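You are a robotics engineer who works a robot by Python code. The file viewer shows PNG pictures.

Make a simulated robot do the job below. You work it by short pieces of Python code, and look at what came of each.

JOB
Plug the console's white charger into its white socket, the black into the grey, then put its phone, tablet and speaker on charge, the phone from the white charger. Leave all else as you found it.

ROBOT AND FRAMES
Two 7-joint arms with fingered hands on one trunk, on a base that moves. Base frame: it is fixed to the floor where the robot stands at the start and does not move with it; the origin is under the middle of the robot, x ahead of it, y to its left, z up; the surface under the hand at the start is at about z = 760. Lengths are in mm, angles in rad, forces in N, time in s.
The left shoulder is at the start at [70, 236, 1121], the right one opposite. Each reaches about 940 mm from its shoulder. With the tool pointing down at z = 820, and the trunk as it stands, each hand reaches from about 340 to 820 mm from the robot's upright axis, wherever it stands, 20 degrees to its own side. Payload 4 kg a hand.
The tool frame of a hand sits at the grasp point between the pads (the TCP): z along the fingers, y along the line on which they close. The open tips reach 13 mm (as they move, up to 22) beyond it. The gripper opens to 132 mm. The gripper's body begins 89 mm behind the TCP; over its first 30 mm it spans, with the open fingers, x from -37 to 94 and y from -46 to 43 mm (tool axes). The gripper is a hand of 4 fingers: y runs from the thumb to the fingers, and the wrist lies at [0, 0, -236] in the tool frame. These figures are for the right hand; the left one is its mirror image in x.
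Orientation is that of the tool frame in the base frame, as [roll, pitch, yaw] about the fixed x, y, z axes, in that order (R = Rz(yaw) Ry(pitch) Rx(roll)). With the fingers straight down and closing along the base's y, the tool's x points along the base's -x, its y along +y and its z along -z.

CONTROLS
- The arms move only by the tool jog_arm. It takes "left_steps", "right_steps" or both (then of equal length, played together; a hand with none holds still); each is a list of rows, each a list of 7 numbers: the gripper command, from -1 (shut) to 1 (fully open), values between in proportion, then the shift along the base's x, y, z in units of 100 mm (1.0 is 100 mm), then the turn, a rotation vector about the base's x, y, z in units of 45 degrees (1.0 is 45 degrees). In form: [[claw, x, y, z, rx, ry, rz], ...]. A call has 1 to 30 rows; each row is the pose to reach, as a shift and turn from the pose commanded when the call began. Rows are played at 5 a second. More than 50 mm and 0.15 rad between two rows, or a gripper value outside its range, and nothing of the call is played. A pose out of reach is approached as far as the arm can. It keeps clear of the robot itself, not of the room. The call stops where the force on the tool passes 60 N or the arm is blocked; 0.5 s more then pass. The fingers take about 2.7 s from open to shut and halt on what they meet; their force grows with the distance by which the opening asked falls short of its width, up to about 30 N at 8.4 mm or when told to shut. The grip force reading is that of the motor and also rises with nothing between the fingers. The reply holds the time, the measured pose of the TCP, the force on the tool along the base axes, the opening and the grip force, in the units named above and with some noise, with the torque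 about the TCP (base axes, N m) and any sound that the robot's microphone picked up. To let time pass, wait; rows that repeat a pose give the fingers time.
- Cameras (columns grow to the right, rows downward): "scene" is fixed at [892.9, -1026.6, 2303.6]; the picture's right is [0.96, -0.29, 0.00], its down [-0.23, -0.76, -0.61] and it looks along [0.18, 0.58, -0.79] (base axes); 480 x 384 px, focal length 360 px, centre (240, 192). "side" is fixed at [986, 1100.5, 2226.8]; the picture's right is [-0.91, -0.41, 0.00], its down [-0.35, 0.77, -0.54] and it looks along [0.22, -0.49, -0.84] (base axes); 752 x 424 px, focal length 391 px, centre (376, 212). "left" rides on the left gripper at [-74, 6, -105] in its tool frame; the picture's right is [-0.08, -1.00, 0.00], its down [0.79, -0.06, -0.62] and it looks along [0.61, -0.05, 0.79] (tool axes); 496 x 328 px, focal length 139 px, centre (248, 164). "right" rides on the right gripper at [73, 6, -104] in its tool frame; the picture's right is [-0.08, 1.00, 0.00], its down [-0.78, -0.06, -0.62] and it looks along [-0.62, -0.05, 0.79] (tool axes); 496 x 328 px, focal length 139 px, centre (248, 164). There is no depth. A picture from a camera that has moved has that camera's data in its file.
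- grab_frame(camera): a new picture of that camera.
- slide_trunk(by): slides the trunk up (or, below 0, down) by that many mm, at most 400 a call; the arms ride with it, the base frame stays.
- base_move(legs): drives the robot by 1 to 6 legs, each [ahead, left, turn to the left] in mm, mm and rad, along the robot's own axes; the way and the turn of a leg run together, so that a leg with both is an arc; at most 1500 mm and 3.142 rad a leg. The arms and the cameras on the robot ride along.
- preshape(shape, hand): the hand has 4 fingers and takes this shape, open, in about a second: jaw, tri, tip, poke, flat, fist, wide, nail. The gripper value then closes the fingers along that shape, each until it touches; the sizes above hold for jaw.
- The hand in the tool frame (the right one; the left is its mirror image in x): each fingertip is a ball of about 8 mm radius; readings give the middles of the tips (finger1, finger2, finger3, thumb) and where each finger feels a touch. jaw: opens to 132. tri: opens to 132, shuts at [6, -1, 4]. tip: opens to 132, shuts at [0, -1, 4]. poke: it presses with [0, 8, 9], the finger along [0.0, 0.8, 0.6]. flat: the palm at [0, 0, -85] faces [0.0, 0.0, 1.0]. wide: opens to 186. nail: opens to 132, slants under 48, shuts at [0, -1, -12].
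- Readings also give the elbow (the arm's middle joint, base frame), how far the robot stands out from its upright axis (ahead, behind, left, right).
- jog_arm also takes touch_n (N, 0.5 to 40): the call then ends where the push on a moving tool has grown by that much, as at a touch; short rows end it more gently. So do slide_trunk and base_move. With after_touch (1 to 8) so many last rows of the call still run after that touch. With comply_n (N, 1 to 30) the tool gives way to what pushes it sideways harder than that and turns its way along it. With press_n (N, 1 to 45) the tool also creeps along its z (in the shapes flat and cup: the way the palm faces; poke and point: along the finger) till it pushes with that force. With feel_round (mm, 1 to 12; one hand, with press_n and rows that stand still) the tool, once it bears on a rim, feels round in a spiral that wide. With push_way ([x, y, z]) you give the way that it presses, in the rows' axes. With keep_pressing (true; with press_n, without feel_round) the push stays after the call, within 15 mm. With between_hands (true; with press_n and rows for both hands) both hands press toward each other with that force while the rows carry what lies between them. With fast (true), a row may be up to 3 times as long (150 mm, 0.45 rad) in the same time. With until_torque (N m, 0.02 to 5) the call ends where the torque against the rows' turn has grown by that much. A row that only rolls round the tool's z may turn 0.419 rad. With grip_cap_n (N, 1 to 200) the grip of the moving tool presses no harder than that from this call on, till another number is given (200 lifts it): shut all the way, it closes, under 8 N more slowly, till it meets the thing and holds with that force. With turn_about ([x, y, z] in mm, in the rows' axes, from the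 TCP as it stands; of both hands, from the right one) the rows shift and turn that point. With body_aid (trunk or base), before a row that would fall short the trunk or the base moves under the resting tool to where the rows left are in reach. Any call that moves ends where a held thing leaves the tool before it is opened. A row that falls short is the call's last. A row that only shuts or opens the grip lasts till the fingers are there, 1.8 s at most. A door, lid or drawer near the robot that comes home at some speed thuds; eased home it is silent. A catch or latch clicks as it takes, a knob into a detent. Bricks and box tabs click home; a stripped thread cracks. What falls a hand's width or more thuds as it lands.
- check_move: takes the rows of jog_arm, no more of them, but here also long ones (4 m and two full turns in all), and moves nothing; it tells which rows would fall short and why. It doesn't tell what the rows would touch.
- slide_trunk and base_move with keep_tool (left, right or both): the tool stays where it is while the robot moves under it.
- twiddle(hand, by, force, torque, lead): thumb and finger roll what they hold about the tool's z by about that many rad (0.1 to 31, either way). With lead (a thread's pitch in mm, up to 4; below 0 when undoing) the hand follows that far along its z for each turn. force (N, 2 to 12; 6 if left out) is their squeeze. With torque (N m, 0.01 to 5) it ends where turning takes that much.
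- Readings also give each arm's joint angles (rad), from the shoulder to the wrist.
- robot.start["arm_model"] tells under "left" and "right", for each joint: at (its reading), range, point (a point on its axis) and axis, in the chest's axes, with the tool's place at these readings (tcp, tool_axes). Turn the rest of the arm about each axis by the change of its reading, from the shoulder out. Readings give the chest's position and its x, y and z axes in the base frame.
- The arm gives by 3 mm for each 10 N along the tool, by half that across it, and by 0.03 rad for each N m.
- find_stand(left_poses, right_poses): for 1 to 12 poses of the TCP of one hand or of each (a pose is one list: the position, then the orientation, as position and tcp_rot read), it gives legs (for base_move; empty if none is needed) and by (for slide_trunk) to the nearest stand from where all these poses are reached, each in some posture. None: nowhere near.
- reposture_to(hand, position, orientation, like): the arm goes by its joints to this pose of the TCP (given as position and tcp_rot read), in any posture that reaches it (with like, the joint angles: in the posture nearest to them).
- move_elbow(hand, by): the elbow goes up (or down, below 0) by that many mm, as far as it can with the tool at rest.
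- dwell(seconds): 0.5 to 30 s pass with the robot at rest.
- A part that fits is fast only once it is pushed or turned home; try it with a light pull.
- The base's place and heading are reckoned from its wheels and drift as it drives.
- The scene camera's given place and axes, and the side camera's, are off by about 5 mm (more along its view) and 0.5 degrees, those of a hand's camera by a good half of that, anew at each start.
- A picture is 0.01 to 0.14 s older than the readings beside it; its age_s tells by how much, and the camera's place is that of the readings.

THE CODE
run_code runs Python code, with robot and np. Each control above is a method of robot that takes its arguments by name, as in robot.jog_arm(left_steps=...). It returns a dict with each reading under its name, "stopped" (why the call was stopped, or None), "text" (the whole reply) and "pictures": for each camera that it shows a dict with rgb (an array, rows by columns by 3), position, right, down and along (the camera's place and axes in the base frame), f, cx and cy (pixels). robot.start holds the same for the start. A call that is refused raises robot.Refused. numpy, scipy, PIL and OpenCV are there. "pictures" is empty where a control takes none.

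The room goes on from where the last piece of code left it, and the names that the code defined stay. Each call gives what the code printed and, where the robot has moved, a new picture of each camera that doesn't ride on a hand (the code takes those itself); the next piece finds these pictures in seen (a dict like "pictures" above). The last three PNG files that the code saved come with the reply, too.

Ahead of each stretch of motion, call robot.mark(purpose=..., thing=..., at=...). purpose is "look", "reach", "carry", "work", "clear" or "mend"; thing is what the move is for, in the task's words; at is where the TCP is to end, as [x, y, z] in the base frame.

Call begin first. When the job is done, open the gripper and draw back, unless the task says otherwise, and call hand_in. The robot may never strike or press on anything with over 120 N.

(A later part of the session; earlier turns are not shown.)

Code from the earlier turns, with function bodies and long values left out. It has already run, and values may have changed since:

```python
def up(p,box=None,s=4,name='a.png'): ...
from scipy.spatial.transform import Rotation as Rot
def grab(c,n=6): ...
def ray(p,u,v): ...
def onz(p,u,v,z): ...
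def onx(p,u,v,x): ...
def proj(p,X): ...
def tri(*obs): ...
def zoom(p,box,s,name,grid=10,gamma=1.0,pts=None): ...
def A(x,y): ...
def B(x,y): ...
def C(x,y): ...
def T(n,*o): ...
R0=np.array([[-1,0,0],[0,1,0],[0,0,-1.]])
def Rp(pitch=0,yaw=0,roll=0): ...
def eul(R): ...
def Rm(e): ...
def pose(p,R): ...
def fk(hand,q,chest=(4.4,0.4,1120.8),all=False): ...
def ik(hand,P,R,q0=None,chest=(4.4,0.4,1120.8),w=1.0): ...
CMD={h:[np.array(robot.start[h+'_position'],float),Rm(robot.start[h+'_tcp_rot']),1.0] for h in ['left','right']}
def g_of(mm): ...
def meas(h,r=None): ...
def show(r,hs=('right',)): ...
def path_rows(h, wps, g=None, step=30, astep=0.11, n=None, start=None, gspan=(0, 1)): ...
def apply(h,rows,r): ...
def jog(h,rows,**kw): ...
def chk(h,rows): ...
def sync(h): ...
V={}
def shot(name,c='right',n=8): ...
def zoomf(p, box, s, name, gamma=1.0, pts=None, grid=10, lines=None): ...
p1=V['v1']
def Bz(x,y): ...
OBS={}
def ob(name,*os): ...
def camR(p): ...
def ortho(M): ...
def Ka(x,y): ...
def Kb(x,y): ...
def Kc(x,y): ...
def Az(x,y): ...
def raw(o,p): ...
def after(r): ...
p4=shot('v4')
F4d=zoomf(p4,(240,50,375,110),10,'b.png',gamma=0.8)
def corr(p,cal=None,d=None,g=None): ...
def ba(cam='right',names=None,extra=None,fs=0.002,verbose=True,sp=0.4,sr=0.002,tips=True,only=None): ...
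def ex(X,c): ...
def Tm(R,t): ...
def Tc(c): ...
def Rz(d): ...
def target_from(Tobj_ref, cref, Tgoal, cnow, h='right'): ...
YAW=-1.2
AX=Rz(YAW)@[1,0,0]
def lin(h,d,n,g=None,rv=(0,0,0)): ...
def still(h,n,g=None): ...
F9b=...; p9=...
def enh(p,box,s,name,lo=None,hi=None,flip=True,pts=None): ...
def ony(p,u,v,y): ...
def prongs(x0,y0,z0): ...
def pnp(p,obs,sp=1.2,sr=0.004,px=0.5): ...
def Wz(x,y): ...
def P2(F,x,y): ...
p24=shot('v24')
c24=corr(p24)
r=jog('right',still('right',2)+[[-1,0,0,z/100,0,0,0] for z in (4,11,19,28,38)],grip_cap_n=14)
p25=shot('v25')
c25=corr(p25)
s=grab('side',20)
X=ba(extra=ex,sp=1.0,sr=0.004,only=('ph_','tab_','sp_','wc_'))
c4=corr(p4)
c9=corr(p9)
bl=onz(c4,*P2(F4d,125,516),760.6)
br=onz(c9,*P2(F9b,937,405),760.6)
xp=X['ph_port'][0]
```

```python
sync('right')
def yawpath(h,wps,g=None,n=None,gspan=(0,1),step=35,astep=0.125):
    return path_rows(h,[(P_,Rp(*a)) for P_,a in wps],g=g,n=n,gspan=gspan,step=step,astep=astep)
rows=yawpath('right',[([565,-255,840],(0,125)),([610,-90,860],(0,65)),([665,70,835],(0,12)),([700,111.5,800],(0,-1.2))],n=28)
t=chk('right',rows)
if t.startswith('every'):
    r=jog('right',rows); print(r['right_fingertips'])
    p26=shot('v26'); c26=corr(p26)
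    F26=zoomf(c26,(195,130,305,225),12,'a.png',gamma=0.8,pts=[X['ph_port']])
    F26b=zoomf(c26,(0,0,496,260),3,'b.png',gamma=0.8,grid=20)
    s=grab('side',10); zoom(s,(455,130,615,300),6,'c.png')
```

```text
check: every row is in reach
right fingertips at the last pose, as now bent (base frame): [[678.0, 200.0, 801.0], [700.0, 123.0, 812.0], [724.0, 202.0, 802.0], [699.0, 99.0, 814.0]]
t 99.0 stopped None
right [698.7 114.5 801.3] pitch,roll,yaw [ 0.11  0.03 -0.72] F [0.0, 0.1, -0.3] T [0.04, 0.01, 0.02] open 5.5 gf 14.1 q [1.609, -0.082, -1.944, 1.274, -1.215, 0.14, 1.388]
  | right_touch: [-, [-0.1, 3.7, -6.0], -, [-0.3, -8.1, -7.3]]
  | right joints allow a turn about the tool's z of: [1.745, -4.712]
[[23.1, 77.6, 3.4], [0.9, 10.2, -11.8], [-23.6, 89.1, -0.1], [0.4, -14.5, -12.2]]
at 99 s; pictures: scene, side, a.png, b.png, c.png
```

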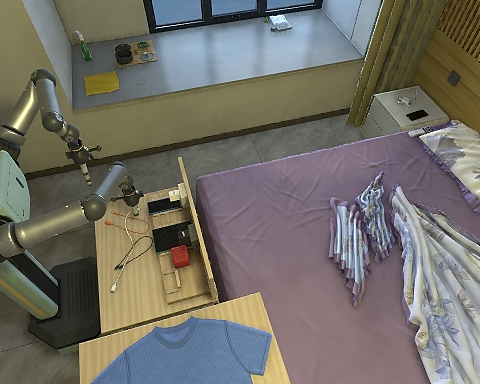

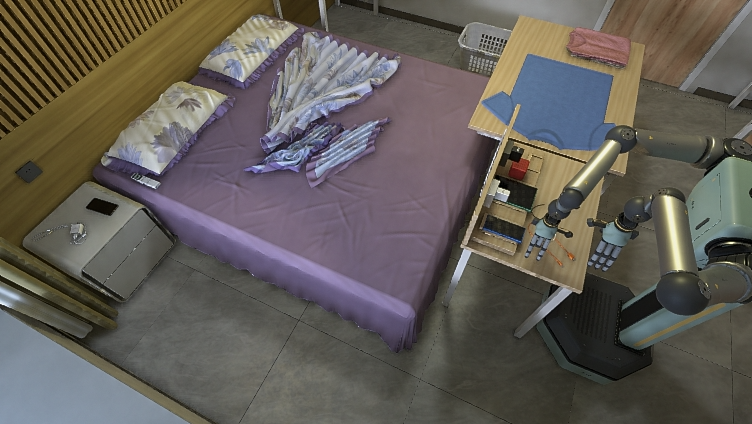

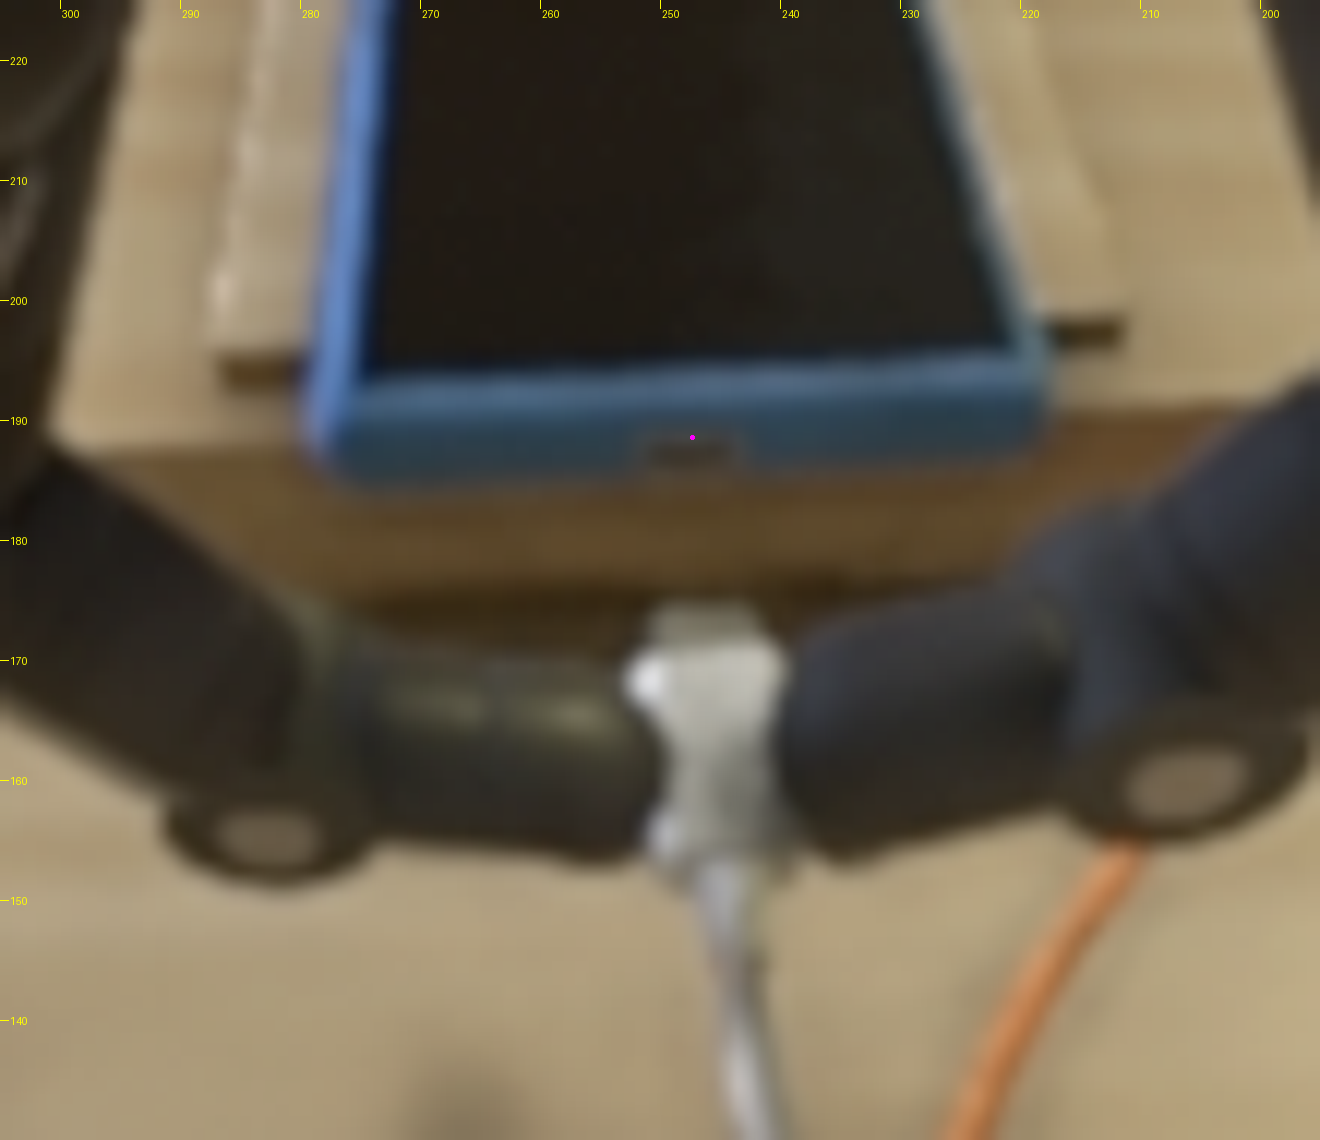

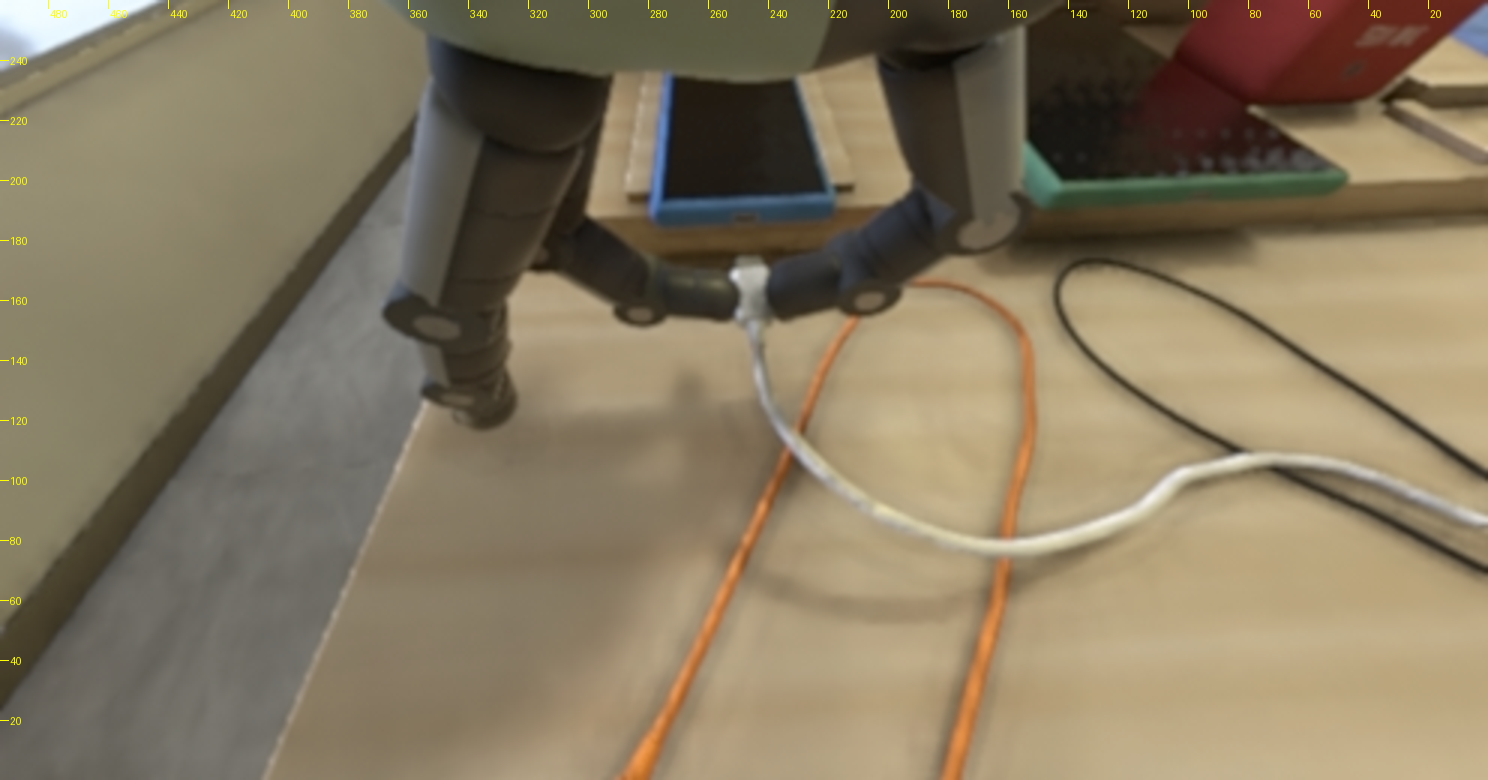

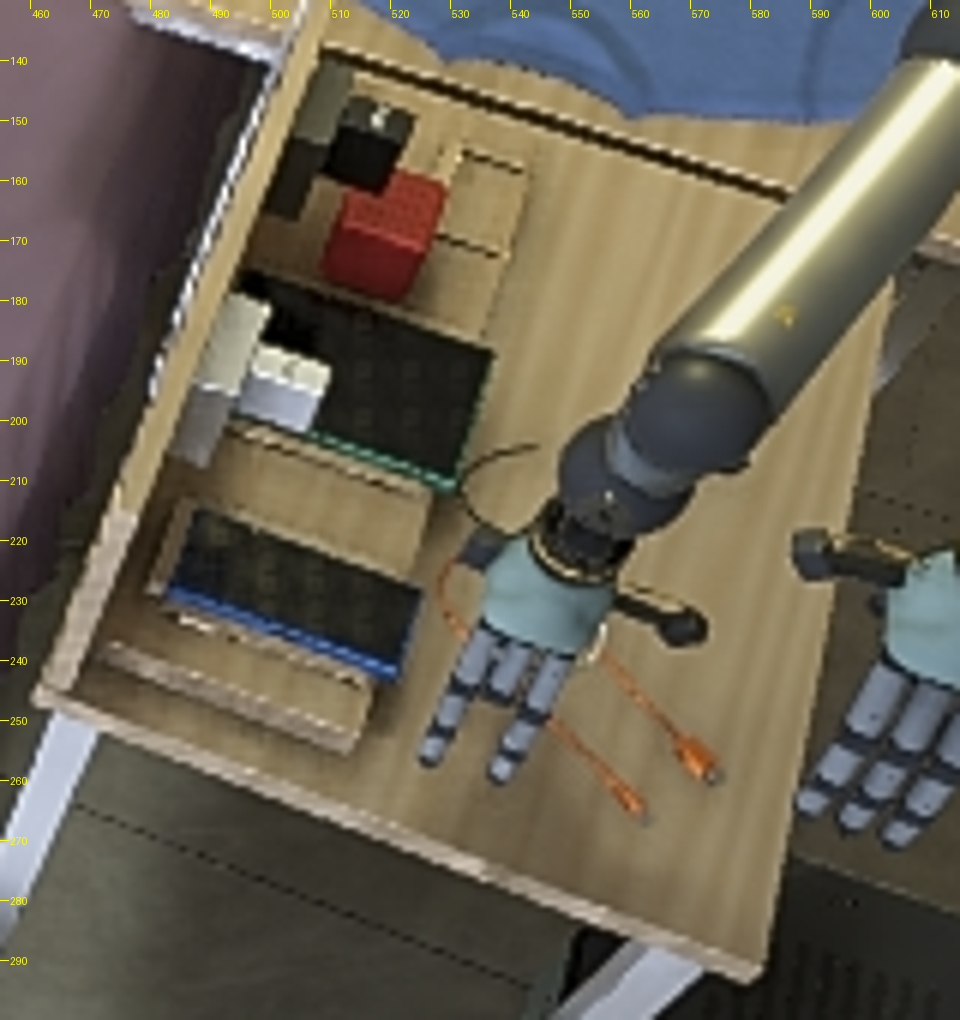

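```python
ob('ph_port',raw(F26(690,452),p26)); ob('ph_rail',raw(F26(1082,333),p26)); ob('tab_port',raw(F26b(1208,191),p26)) if False else None
ob('sp_port',raw(F26b(1355,68),p26))
F26c=zoomf(c26,(30,180,160,250),10,'a.png',gamma=0.6,pts=[X['tab_port'],X['sp_port']])
X=ba(extra=ex,sp=1.0,sr=0.004,only=('ph_','tab_','sp_','wc_')); c26=corr(p26); print(p26['d'])
c24=corr(p24)
# where does the camera put the table under this view? use the nail contact: table = TCP z + 3.3
print('cam above TCP',c24['position']-p24['P'],c26['position']-p26['P'])
zt=p24['P'][2]+3.3
sh=onz(c24,246.05,171.35,zt+6.5); tp=onz(c24,246.3,174.8,zt+4.5); ta=onz(c24,244.5,150.8,zt+4)
print(sh.round(1),tp.round(1),ta.round(1),'yaw',np.degrees(np.arctan2(*(tp-ta)[1::-1])))
for n,q in dict(sh=sh,tp=tp,ta=ta).items(): print(n,(p24['R'].T@(q-p24['P'])).round(1))
```

```text
cost 53.4 cal [-0.7   1.8  -8.84] [-0.302  0.183 -0.266] -0.0004 sd [0.82 0.81 1.62] [0.19 0.14 0.11] drift {0: array([-0.3393,  0.8639, -0.0018])}
tab_rail [771.8 -14.8 791.3] [2.  1.  1.2] [[0.1, 0.2], [-0.2, 0.2], [0.1, 0.1], [0.0, -0.2]]
ph_rail [773.4  62.6 791.3] [1.9 1.  1.2] [[-0.1, 0.0], [0.1, -0.4], [0.1, -0.0], [-0.1, 0.1]]
sp_port [ 823.3 -219.7  811.8] [1.8 1.  1. ] [[0.4, 0.1], [-0.1, 0.2], [-0.0, 0.1], [0.2, 0.2], [-0.0, -0.3], [-0.2, 0.0], [0.0, -0.0]]
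tab_port [750.4 -91.1 794.7] [1.7 1.  1.1] [[-0.0, 0.2], [-0.2, -0.3], [0.2, -0.1]]
wc_port [874.3  47.1 929.5] [3.  3.  1.1] [[0.0, -0.1], [-0.1, -0.0], [0.1, 0.1]]
ph_port [755.2 109.5 792.9] [1.8 1.1 1.4] [[-0.0, 0.0], [0.0, -0.0], [0.0, -0.0]]
[-1.91959541e-01  3.91046692e-01 -6.16765662e-02 -1.03125368e-03
  5.80875961e-05 -8.00812603e-05]
cam above TCP [ 73.59771604 -25.52298873 110.98951592] [-75.93045845   6.42975595 111.46130306]
[ 534.8 -296.2  767.1] [ 528.7 -294.2  765.1] [ 555.8 -302.4  764.6] yaw 163.1798539105077
sh [-10.4  -3.5  -9.8]
tp [-16.8  -3.8  -7.8]
ta [11.5 -3.2 -7.3]
at 99 s; pictures: a.png
```

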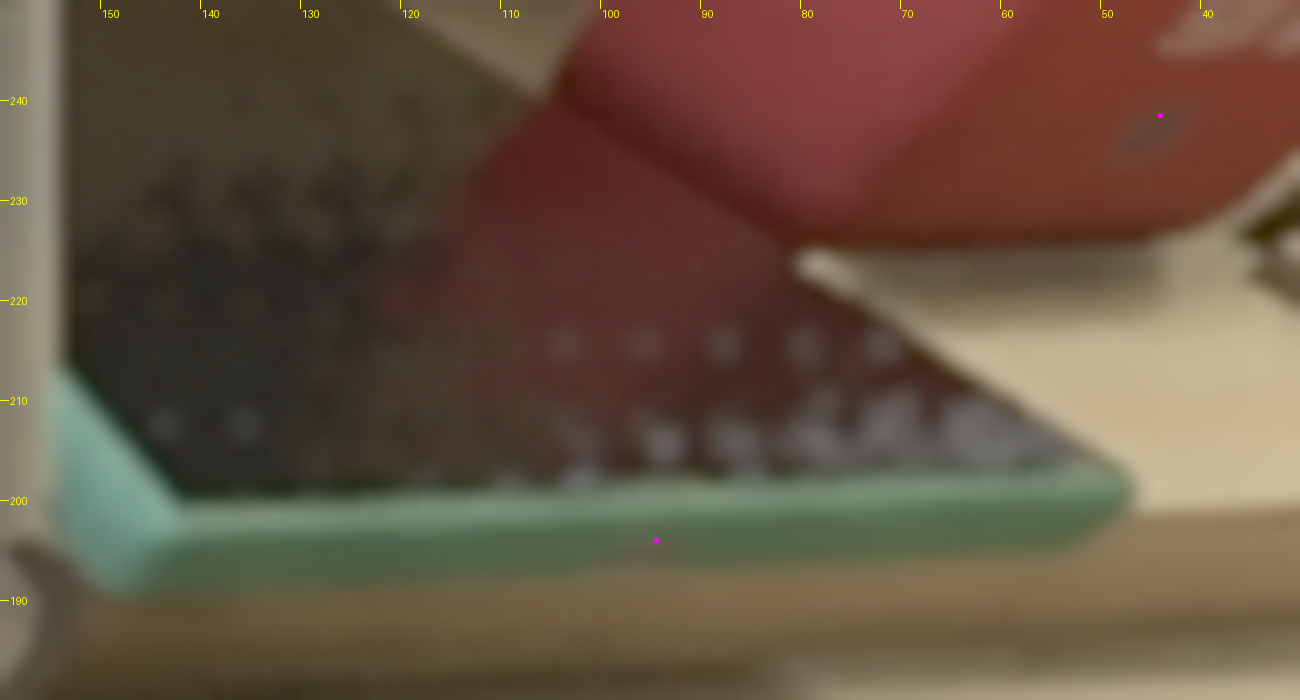

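```python
ob('tab_port',raw(F26c(642,555),p26))
def toolcam(cam='right'):
    ps=[p for p in V.values() if p['cam']==cam]
    cs=[corr({k:v for k,v in p.items() if k not in('grp','d')}) for p in ps]
    t=np.mean([p['R'].T@(c['position']-p['P']) for p,c in zip(ps,cs)],0)
    M=Rot.from_matrix([p['R'].T@ortho(camR(c)) for p,c in zip(ps,cs)]).mean().as_matrix()
    q=dict(cs[-1]); q['position']=t; q['right'],q['down'],q['along']=M.T; return q
CT=toolcam(); print(CT['position'].round(2),CT['along'].round(4))
def toolpose(c,ct=None):
    T_=Tc(c)@np.linalg.inv(Tc(ct or CT)); return T_
sh=onz(CT,246.05,171.35,-3.3-6.5); tp=onz(CT,246.3,174.8,-3.3-4.5); ta=onz(CT,244.5,150.8,-3.3-4.5)
print(sh.round(1),tp.round(1),ta.round(1),'yaw in hand',np.degrees(np.arctan2(tp[1]-ta[1],-(tp[0]-ta[0]))))
def plugT(tip,yaw,pitch=0,roll=0):
    # plug frame (x along the plug, z up) in tool axes; yaw: towards the tool's +y
    return Tm(R0@Rz(yaw)@Rot.from_euler('yx',[-pitch,roll],degrees=True).as_matrix(),tip)
def aim(Tplug,port,gap,c,h='right',yaw=YAW,ct=None,pitch=0):
    Tn=toolpose(c,ct)@Tplug; Rg=Rz(yaw)@Rot.from_euler('y',-pitch,degrees=True).as_matrix()
    Tg=Tm(Rg,np.array(port)-Rg[:,0]*gap); D=Tg@np.linalg.inv(Tn); Tt=D@Tm(CMD[h][1],CMD[h][0])
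    e=Rg.T@(np.array(port)-Tn[:3,3])
    print('port - tip (along, left, up)',e.round(2),'plug rpy',Rot.from_matrix(Tn[:3,:3]).as_euler('xyz',degrees=True).round(1),'tool',toolpose(c,ct)[:3,3].round(1))
    return Tt[:3,3],Tt[:3,:3],e
yh=np.degrees(np.arctan2(tp[1]-ta[1],-(tp[0]-ta[0])))
PLUG=plugT([tp[0],tp[1],-6.6],yh*0.7)
Pt,Rt,e=aim(PLUG,X['ph_port'],5,c26); print(Pt)
rows=path_rows('right',[(Pt-AX*10+[0,0,1],Rt),(Pt,Rt)],step=12)
r=jog('right',rows); print(r['right_fingertips'])
p27=shot('v27'); c27=corr(p27)
F27=zoomf(c27,(205,145,295,200),15,'a.png',gamma=0.7,pts=[X['ph_port'],X['ph_rail']])
F27b=zoomf(c27,(0,0,496,260),3,'b.png',gamma=0.8,grid=20,pts=[X['tab_port'],X['sp_port']])
```

```text
[  76.52    5.27 -111.3 ] [-0.6187 -0.0448  0.7843]
[-12.5  -3.1  -9.8] [-18.9  -3.4  -7.8] [ 9.9 -2.7 -7.8] yaw in hand -1.3811546631415197
port - tip (along, left, up) [ 36.96  -1.15 -15.34] plug rpy [ 0.1 -0.1 -1.6] tool [699.4 115.  801.6]
[731.91462907 109.52299854 784.69997001]
t 101.1 stopped None
right [731.1 112.4 786.4] pitch,roll,yaw [ 0.11  0.03 -0.43] F [-0.3, -0.3, -0.3] T [0.01, 0.0, -0.01] open 5.5 gf 13.4 q [1.58, -0.134, -1.991, 1.093, -1.194, 0.194, 1.272]
  | right_touch: [-, [-0.7, 3.7, -6.4], -, [-0.2, -8.1, -7.2]]
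  | right joints allow a turn about the tool's z of: [1.92, -4.712]
[[23.1, 77.6, 3.4], [0.9, 10.2, -11.8], [-23.6, 89.1, -0.1], [0.4, -14.5, -12.2]]
at 101 s; pictures: scene, side, a.png, b.png
```

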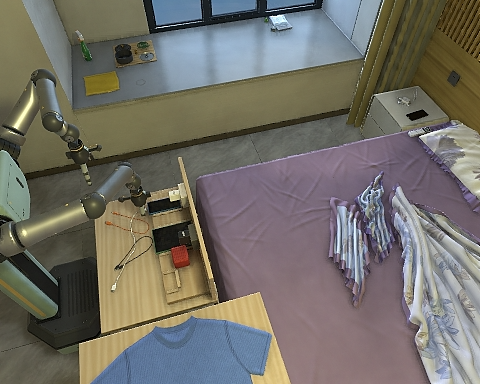

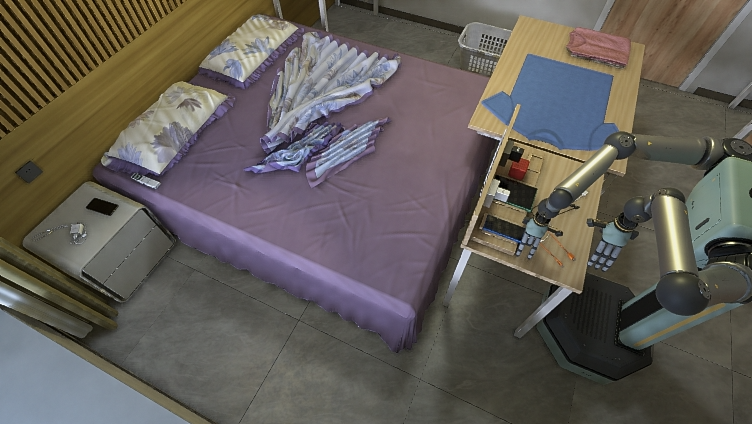

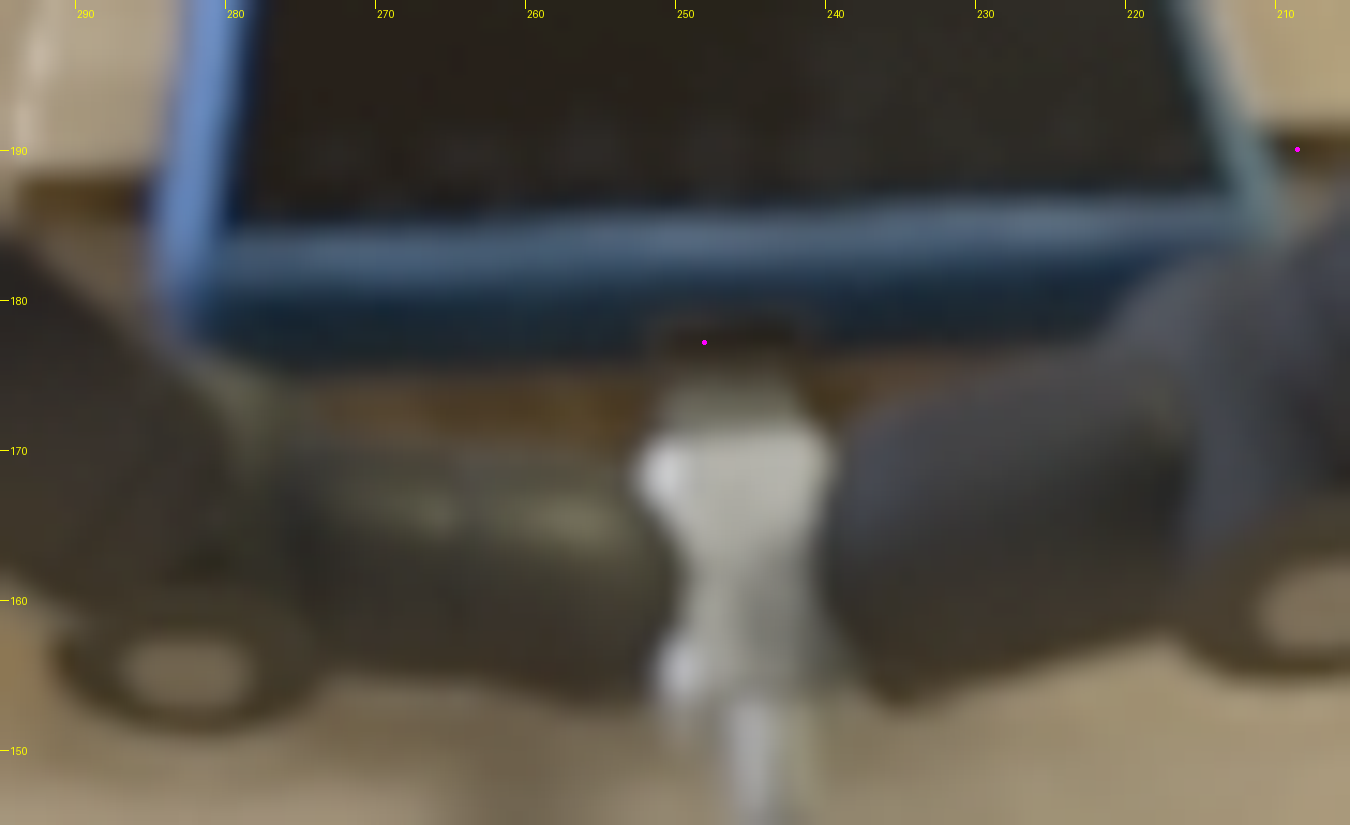

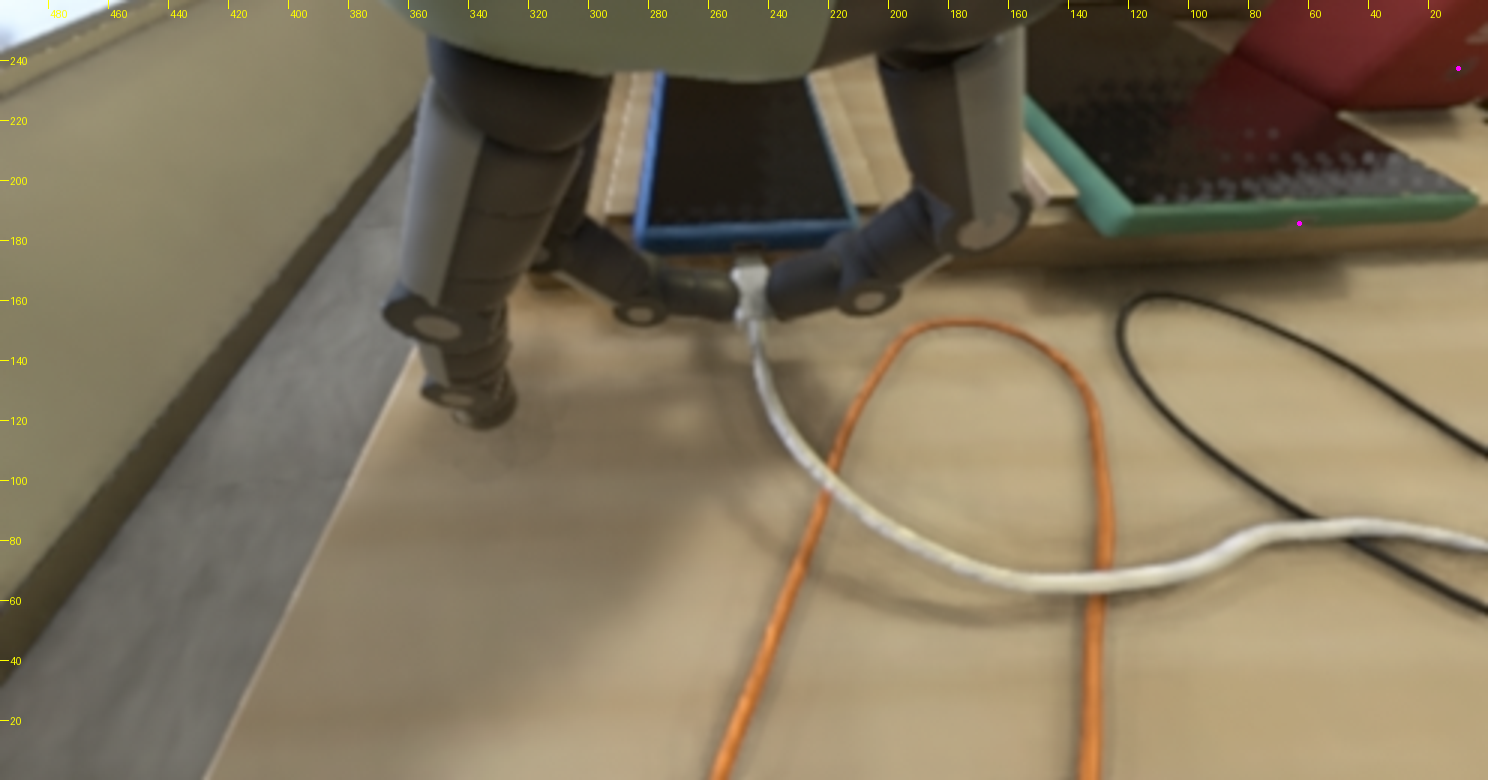

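```python
robot.mark(purpose='work',thing='white cable, phone end',at=[743,112,786])
ob('ph_port',raw(F27(735,342),p27)); ob('sp_port',raw(F27b(1460,70),p27))
ob('ph_sl',raw(F26(360,378),p26),raw(F27(225,232),p27),F4d(478,271)); ob('ph_sr',raw(F26(1012,348),p26),raw(F27(1232,197),p27),F4d(1088,224))
X=ba(extra=ex,sp=1.0,sr=0.004,only=('ph_','tab_')); c27=corr(p27); print(p27['d']); CT=toolcam()
tp=onz(CT,246.3,174.8,-7.8); PLUG=plugT([tp[0],tp[1],-6.6],-1.0)
Pt,Rt,e=aim(PLUG,X['ph_port'],0,c27)
```

```text
cost 57.1 cal [-0.6   1.7  -8.78] [-0.315  0.15  -0.277] -0.0004 sd [0.78 0.78 1.35] [0.19 0.13 0.11] drift {0: array([-0.0308,  1.0692, -0.0021])}
tab_rail [771.8 -14.8 791.4] [1.7 1.  1.2] [[0.1, 0.3], [-0.2, 0.2], [0.1, 0.2], [-0.0, -0.2]]
ph_rail [773.2  62.3 791.5] [1.7 1.  1.2] [[-0.1, 0.1], [0.1, -0.3], [-0.0, -0.2], [0.0, 0.3]]
tab_port [750.7 -91.1 794.4] [1.4 1.  1. ] [[0.1, 0.1], [-0.2, -0.4], [0.1, -0.2], [-0.2, 0.1]]
ph_port [755.  108.9 793.1] [1.5 1.1 1.4] [[-0.2, -0.2], [0.1, 0.1], [0.0, 0.1], [0.1, 0.0]]
ph_sl [759.  142.4 801.6] [2.3 1.4 2.1] [[0.1, -0.1], [-0.1, -0.2], [0.0, 0.3]]
ph_sr [760.7  73.7 799.1] [2.  1.  1.7] [[-0.3, -0.4], [0.1, 0.2], [0.1, 0.1]]
[ 1.40491400e+00 -9.51153927e-02 -1.37739213e-01 -4.76653906e-04
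 -7.14988071e-04 -7.55606434e-04]
port - tip (along, left, up) [ 4.67 -0.49 -0.15] plug rpy [-0.1  0.  -1.4] tool [731.5 112.9 786.6]
at 101 s; pictures: none, as the robot has not moved
```

```python
rows=[[-1,*((AX*s+[0,-0.3,0])/100).tolist(),0,0,0] for s in (2,3.5,5,6.5,8,9.5)]
r=jog('right',rows,touch_n=2); print(r['right_fingertips'])
p28=shot('v28',n=12); c28=corr(p28)
F28=zoomf(c28,(205,145,295,200),15,'a.png',gamma=0.6,pts=[X['ph_port'],X['ph_rail'],X['ph_sl'],X['ph_sr']])
F28z=enh(p28,(232,160,262,188),36,'b.png',lo=0,hi=140)
```

```text
t 102.4 stopped stopped in row 4 (right hand): the force on the tool changed by as much as was asked; the commanded pose now lies on the row's line, as far along as the tool got
right [733.7 112.8 786.7] pitch,roll,yaw [ 0.11  0.03 -0.43] F [0.1, -0.2, -0.2] T [-0.01, -0.01, 0.02] open 5.6 gf 14.1 q [1.578, -0.14, -1.995, 1.075, -1.192, 0.201, 1.262]
  | right_touch: [-, [-0.1, 4.9, -5.8], -, [-0.7, -7.7, -6.4]]
  | right joints allow a turn about the tool's z of: [1.92, -4.712]
  | stopped in row 4 (right hand): the force on the tool changed by as much as was asked; the commanded pose now lies on the row's line, as far along as the tool got
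[[23.1, 77.6, 3.4], [0.9, 10.2, -11.8], [-23.6, 89.1, -0.1], [0.4, -14.5, -12.2]]
at 102 s; pictures: scene, side, a.png, b.png
```

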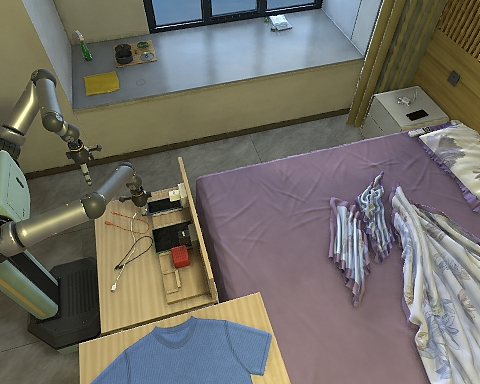

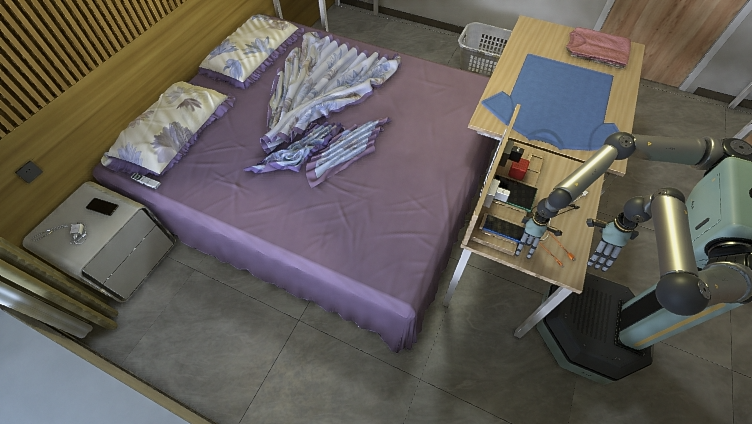

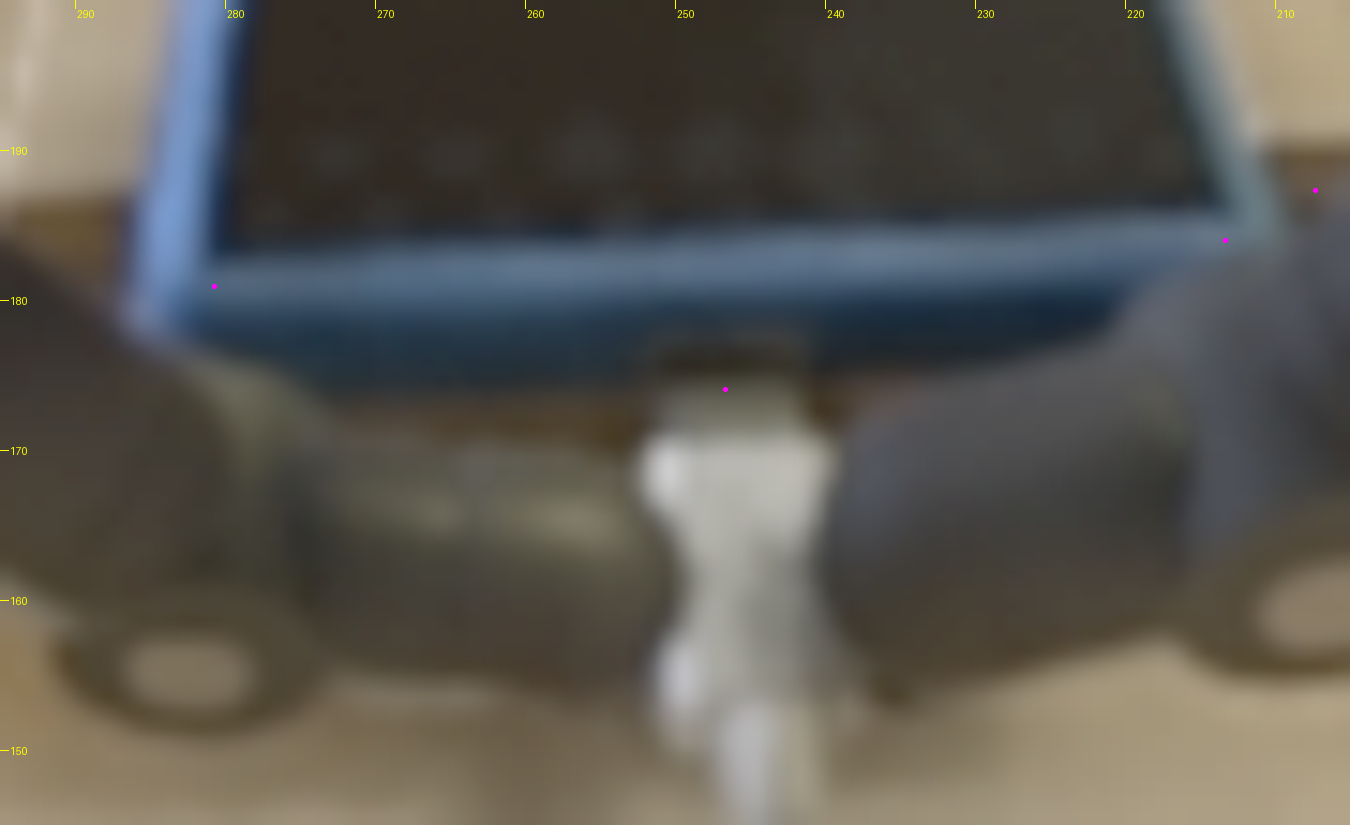

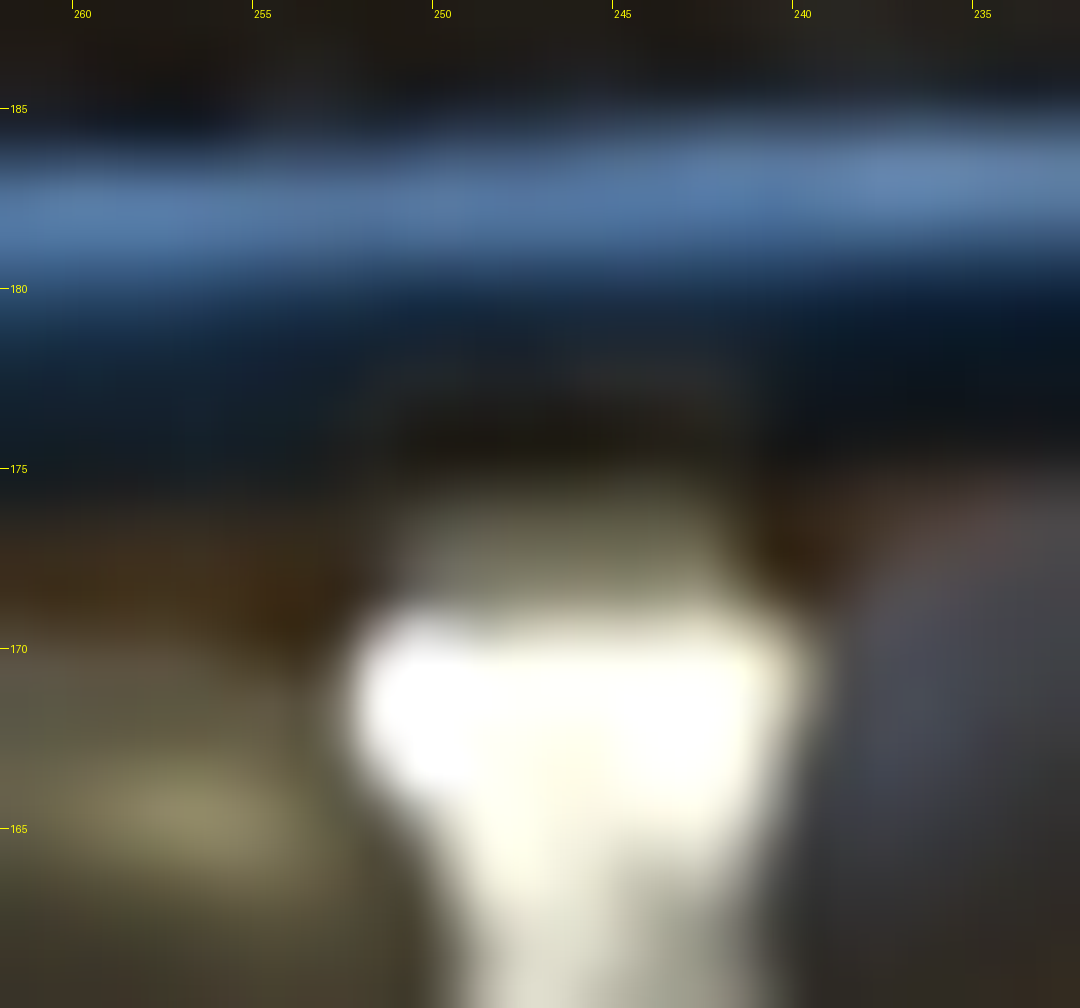

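```python
rows=[[-1,*((AX*s+[0,0,z])/100).tolist(),0,0,0] for s,z in ((-0.7,1.0),(-0.3,1.9))]
r=jog('right',rows)
r=jog('right',still('right',4),press_n=12,feel_round=2,push_way=AX.tolist()); sync('right'); print(r['right_fingertips'])
p29=shot('v29',n=12); c29=corr(p29)
F29=zoomf(c29,(205,145,295,200),15,'a.png',gamma=0.6,pts=[X['ph_port'],X['ph_rail'],X['ph_sl'],X['ph_sr']])
F29b=zoomf(c29,(0,0,496,260),3,'b.png',gamma=0.8,grid=20)
```

```text
t 103.0 stopped None
right [734.5 111.4 786.6] pitch,roll,yaw [ 0.11  0.03 -0.43] F [0.2, -0.4, 0.6] T [-0.03, 0.02, 0.0] open 5.6 gf 14.0 q [1.58, -0.136, -1.991, 1.082, -1.196, 0.199, 1.264]
  | right_touch: [-, [0.1, 4.2, -6.1], -, [0.2, -8.2, -6.6]]
  | right joints allow a turn about the tool's z of: [1.92, -4.712]
t 107.8 stopped stopped in row 4 (right hand): it sank and bears again, or is held from two sides; the commanded pose is now the measured one
right [742.9 112.9 787.7] pitch,roll,yaw [0.97 0.21 2.9 ] F [-2.5, -0.7, 1.6] T [0.02, -0.03, 0.01] open 3.8 gf 13.6 q [1.585, -0.143, -2.004, 1.059, -1.18, 0.202, 1.192]
  | left_mean force: [0.0, 0.0, 0.15]
  | right_mean force: [-7.22, -0.19, 0.17]
  | right_touch: [-, [-1.8, 4.8, -2.9], [-28.1, 86.2, 0.8], [-1.9, -6.2, -4.3]]
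  | right joints allow a turn about the tool's z of: [1.92, -4.538]
  | the right tool went since the first touch: [8.3, 0.5, 1.0]
  | stopped in row 4 (right hand): it sank and bears again, or is held from two sides; the commanded pose is now the measured one
[[23.1, 77.6, 3.4], [-0.3, 10.2, -9.2], [-22.7, 89.7, -2.3], [-0.6, -12.0, -13.3]]
at 108 s; pictures: scene, side, a.png, b.png
```

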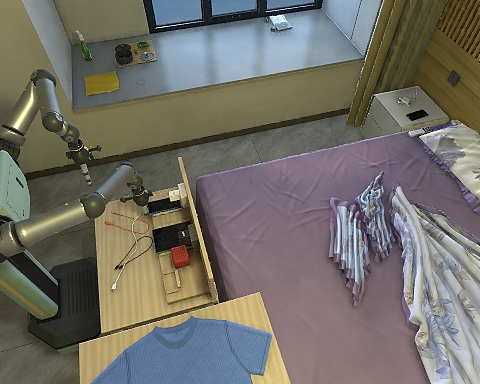

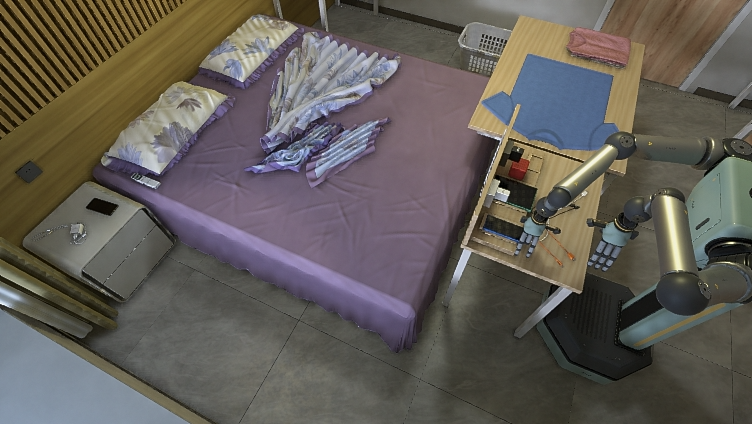

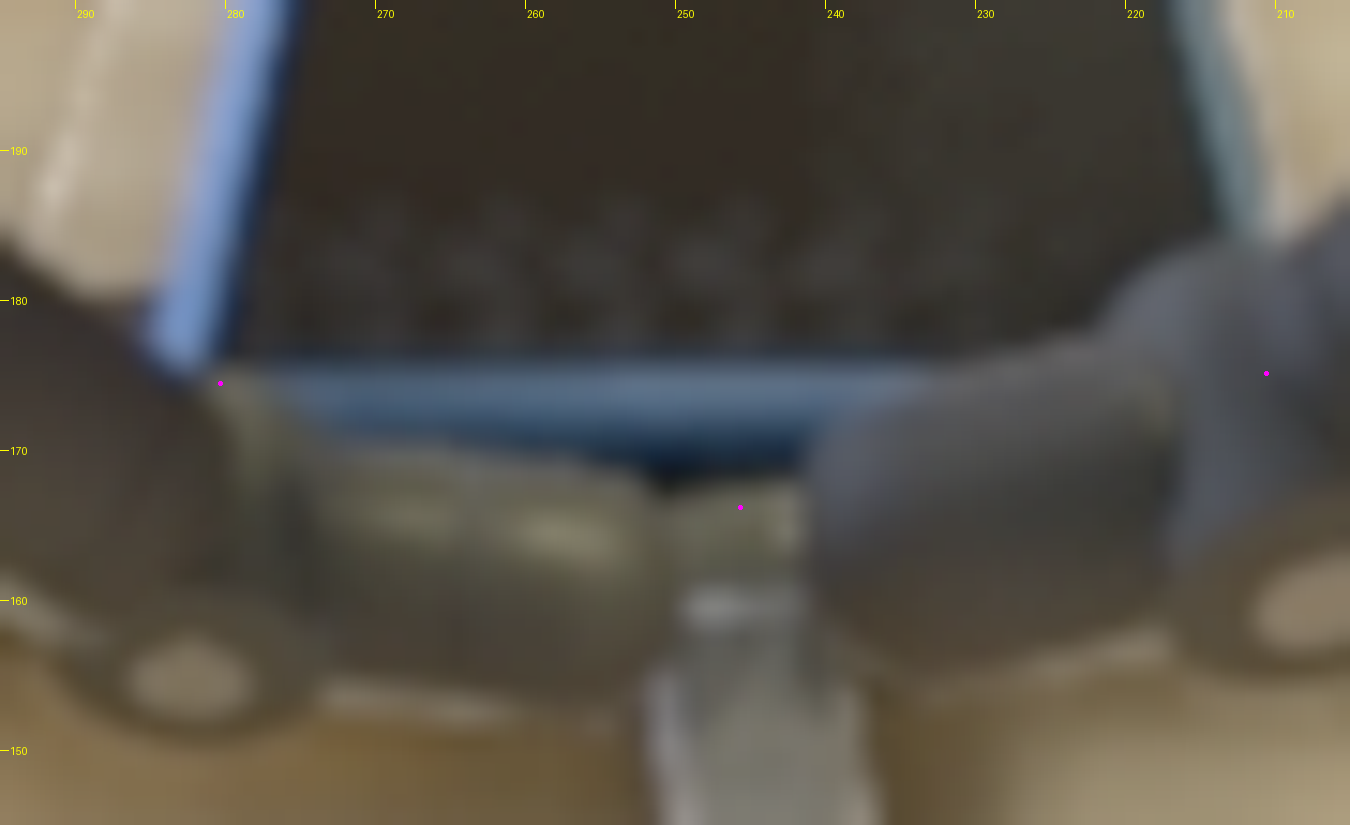

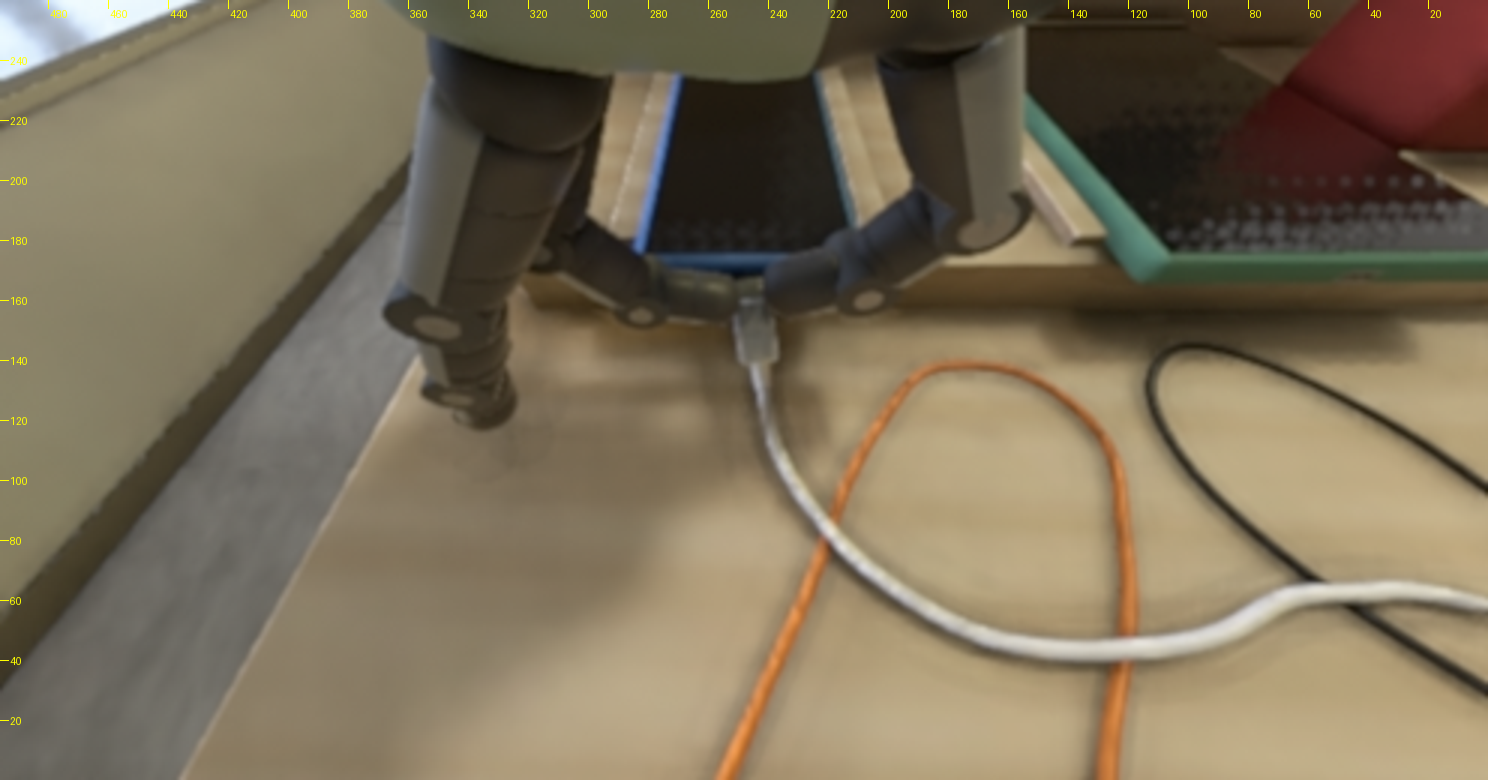

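```python
robot.mark(purpose='mend',thing='white cable, phone end',at=[728,114,773])
sync('right')
rows=path_rows('right',[([735,113.5,786],Rp(0,0)),([729,114,773],Rp(0,-1))],n=5)
r=jog('right',rows); print(r['right_fingertips'])
p30=shot('v30'); c30=corr(p30)
F30=zoomf(c30,(195,115,305,200),12,'a.png',gamma=0.7)
```

```text
t 109.2 stopped None
right [730.8 113.3 773.1] pitch,roll,yaw [-0.    0.09 -0.78] F [0.2, -0.6, -1.2] T [0.02, 0.0, -0.01] open 3.9 gf 14.3 q [1.548, -0.141, -1.991, 1.068, -1.187, 0.175, 1.264]
  | right_touch: [-, [-1.8, 4.8, -2.9], -, [-1.6, -7.4, -3.9]]
  | right joints allow a turn about the tool's z of: [1.92, -4.712]
[[23.1, 77.6, 3.4], [0.4, 9.8, -10.1], [-22.7, 88.6, -1.2], [-0.6, -12.0, -13.3]]
at 111 s; pictures: scene, side, a.png
```

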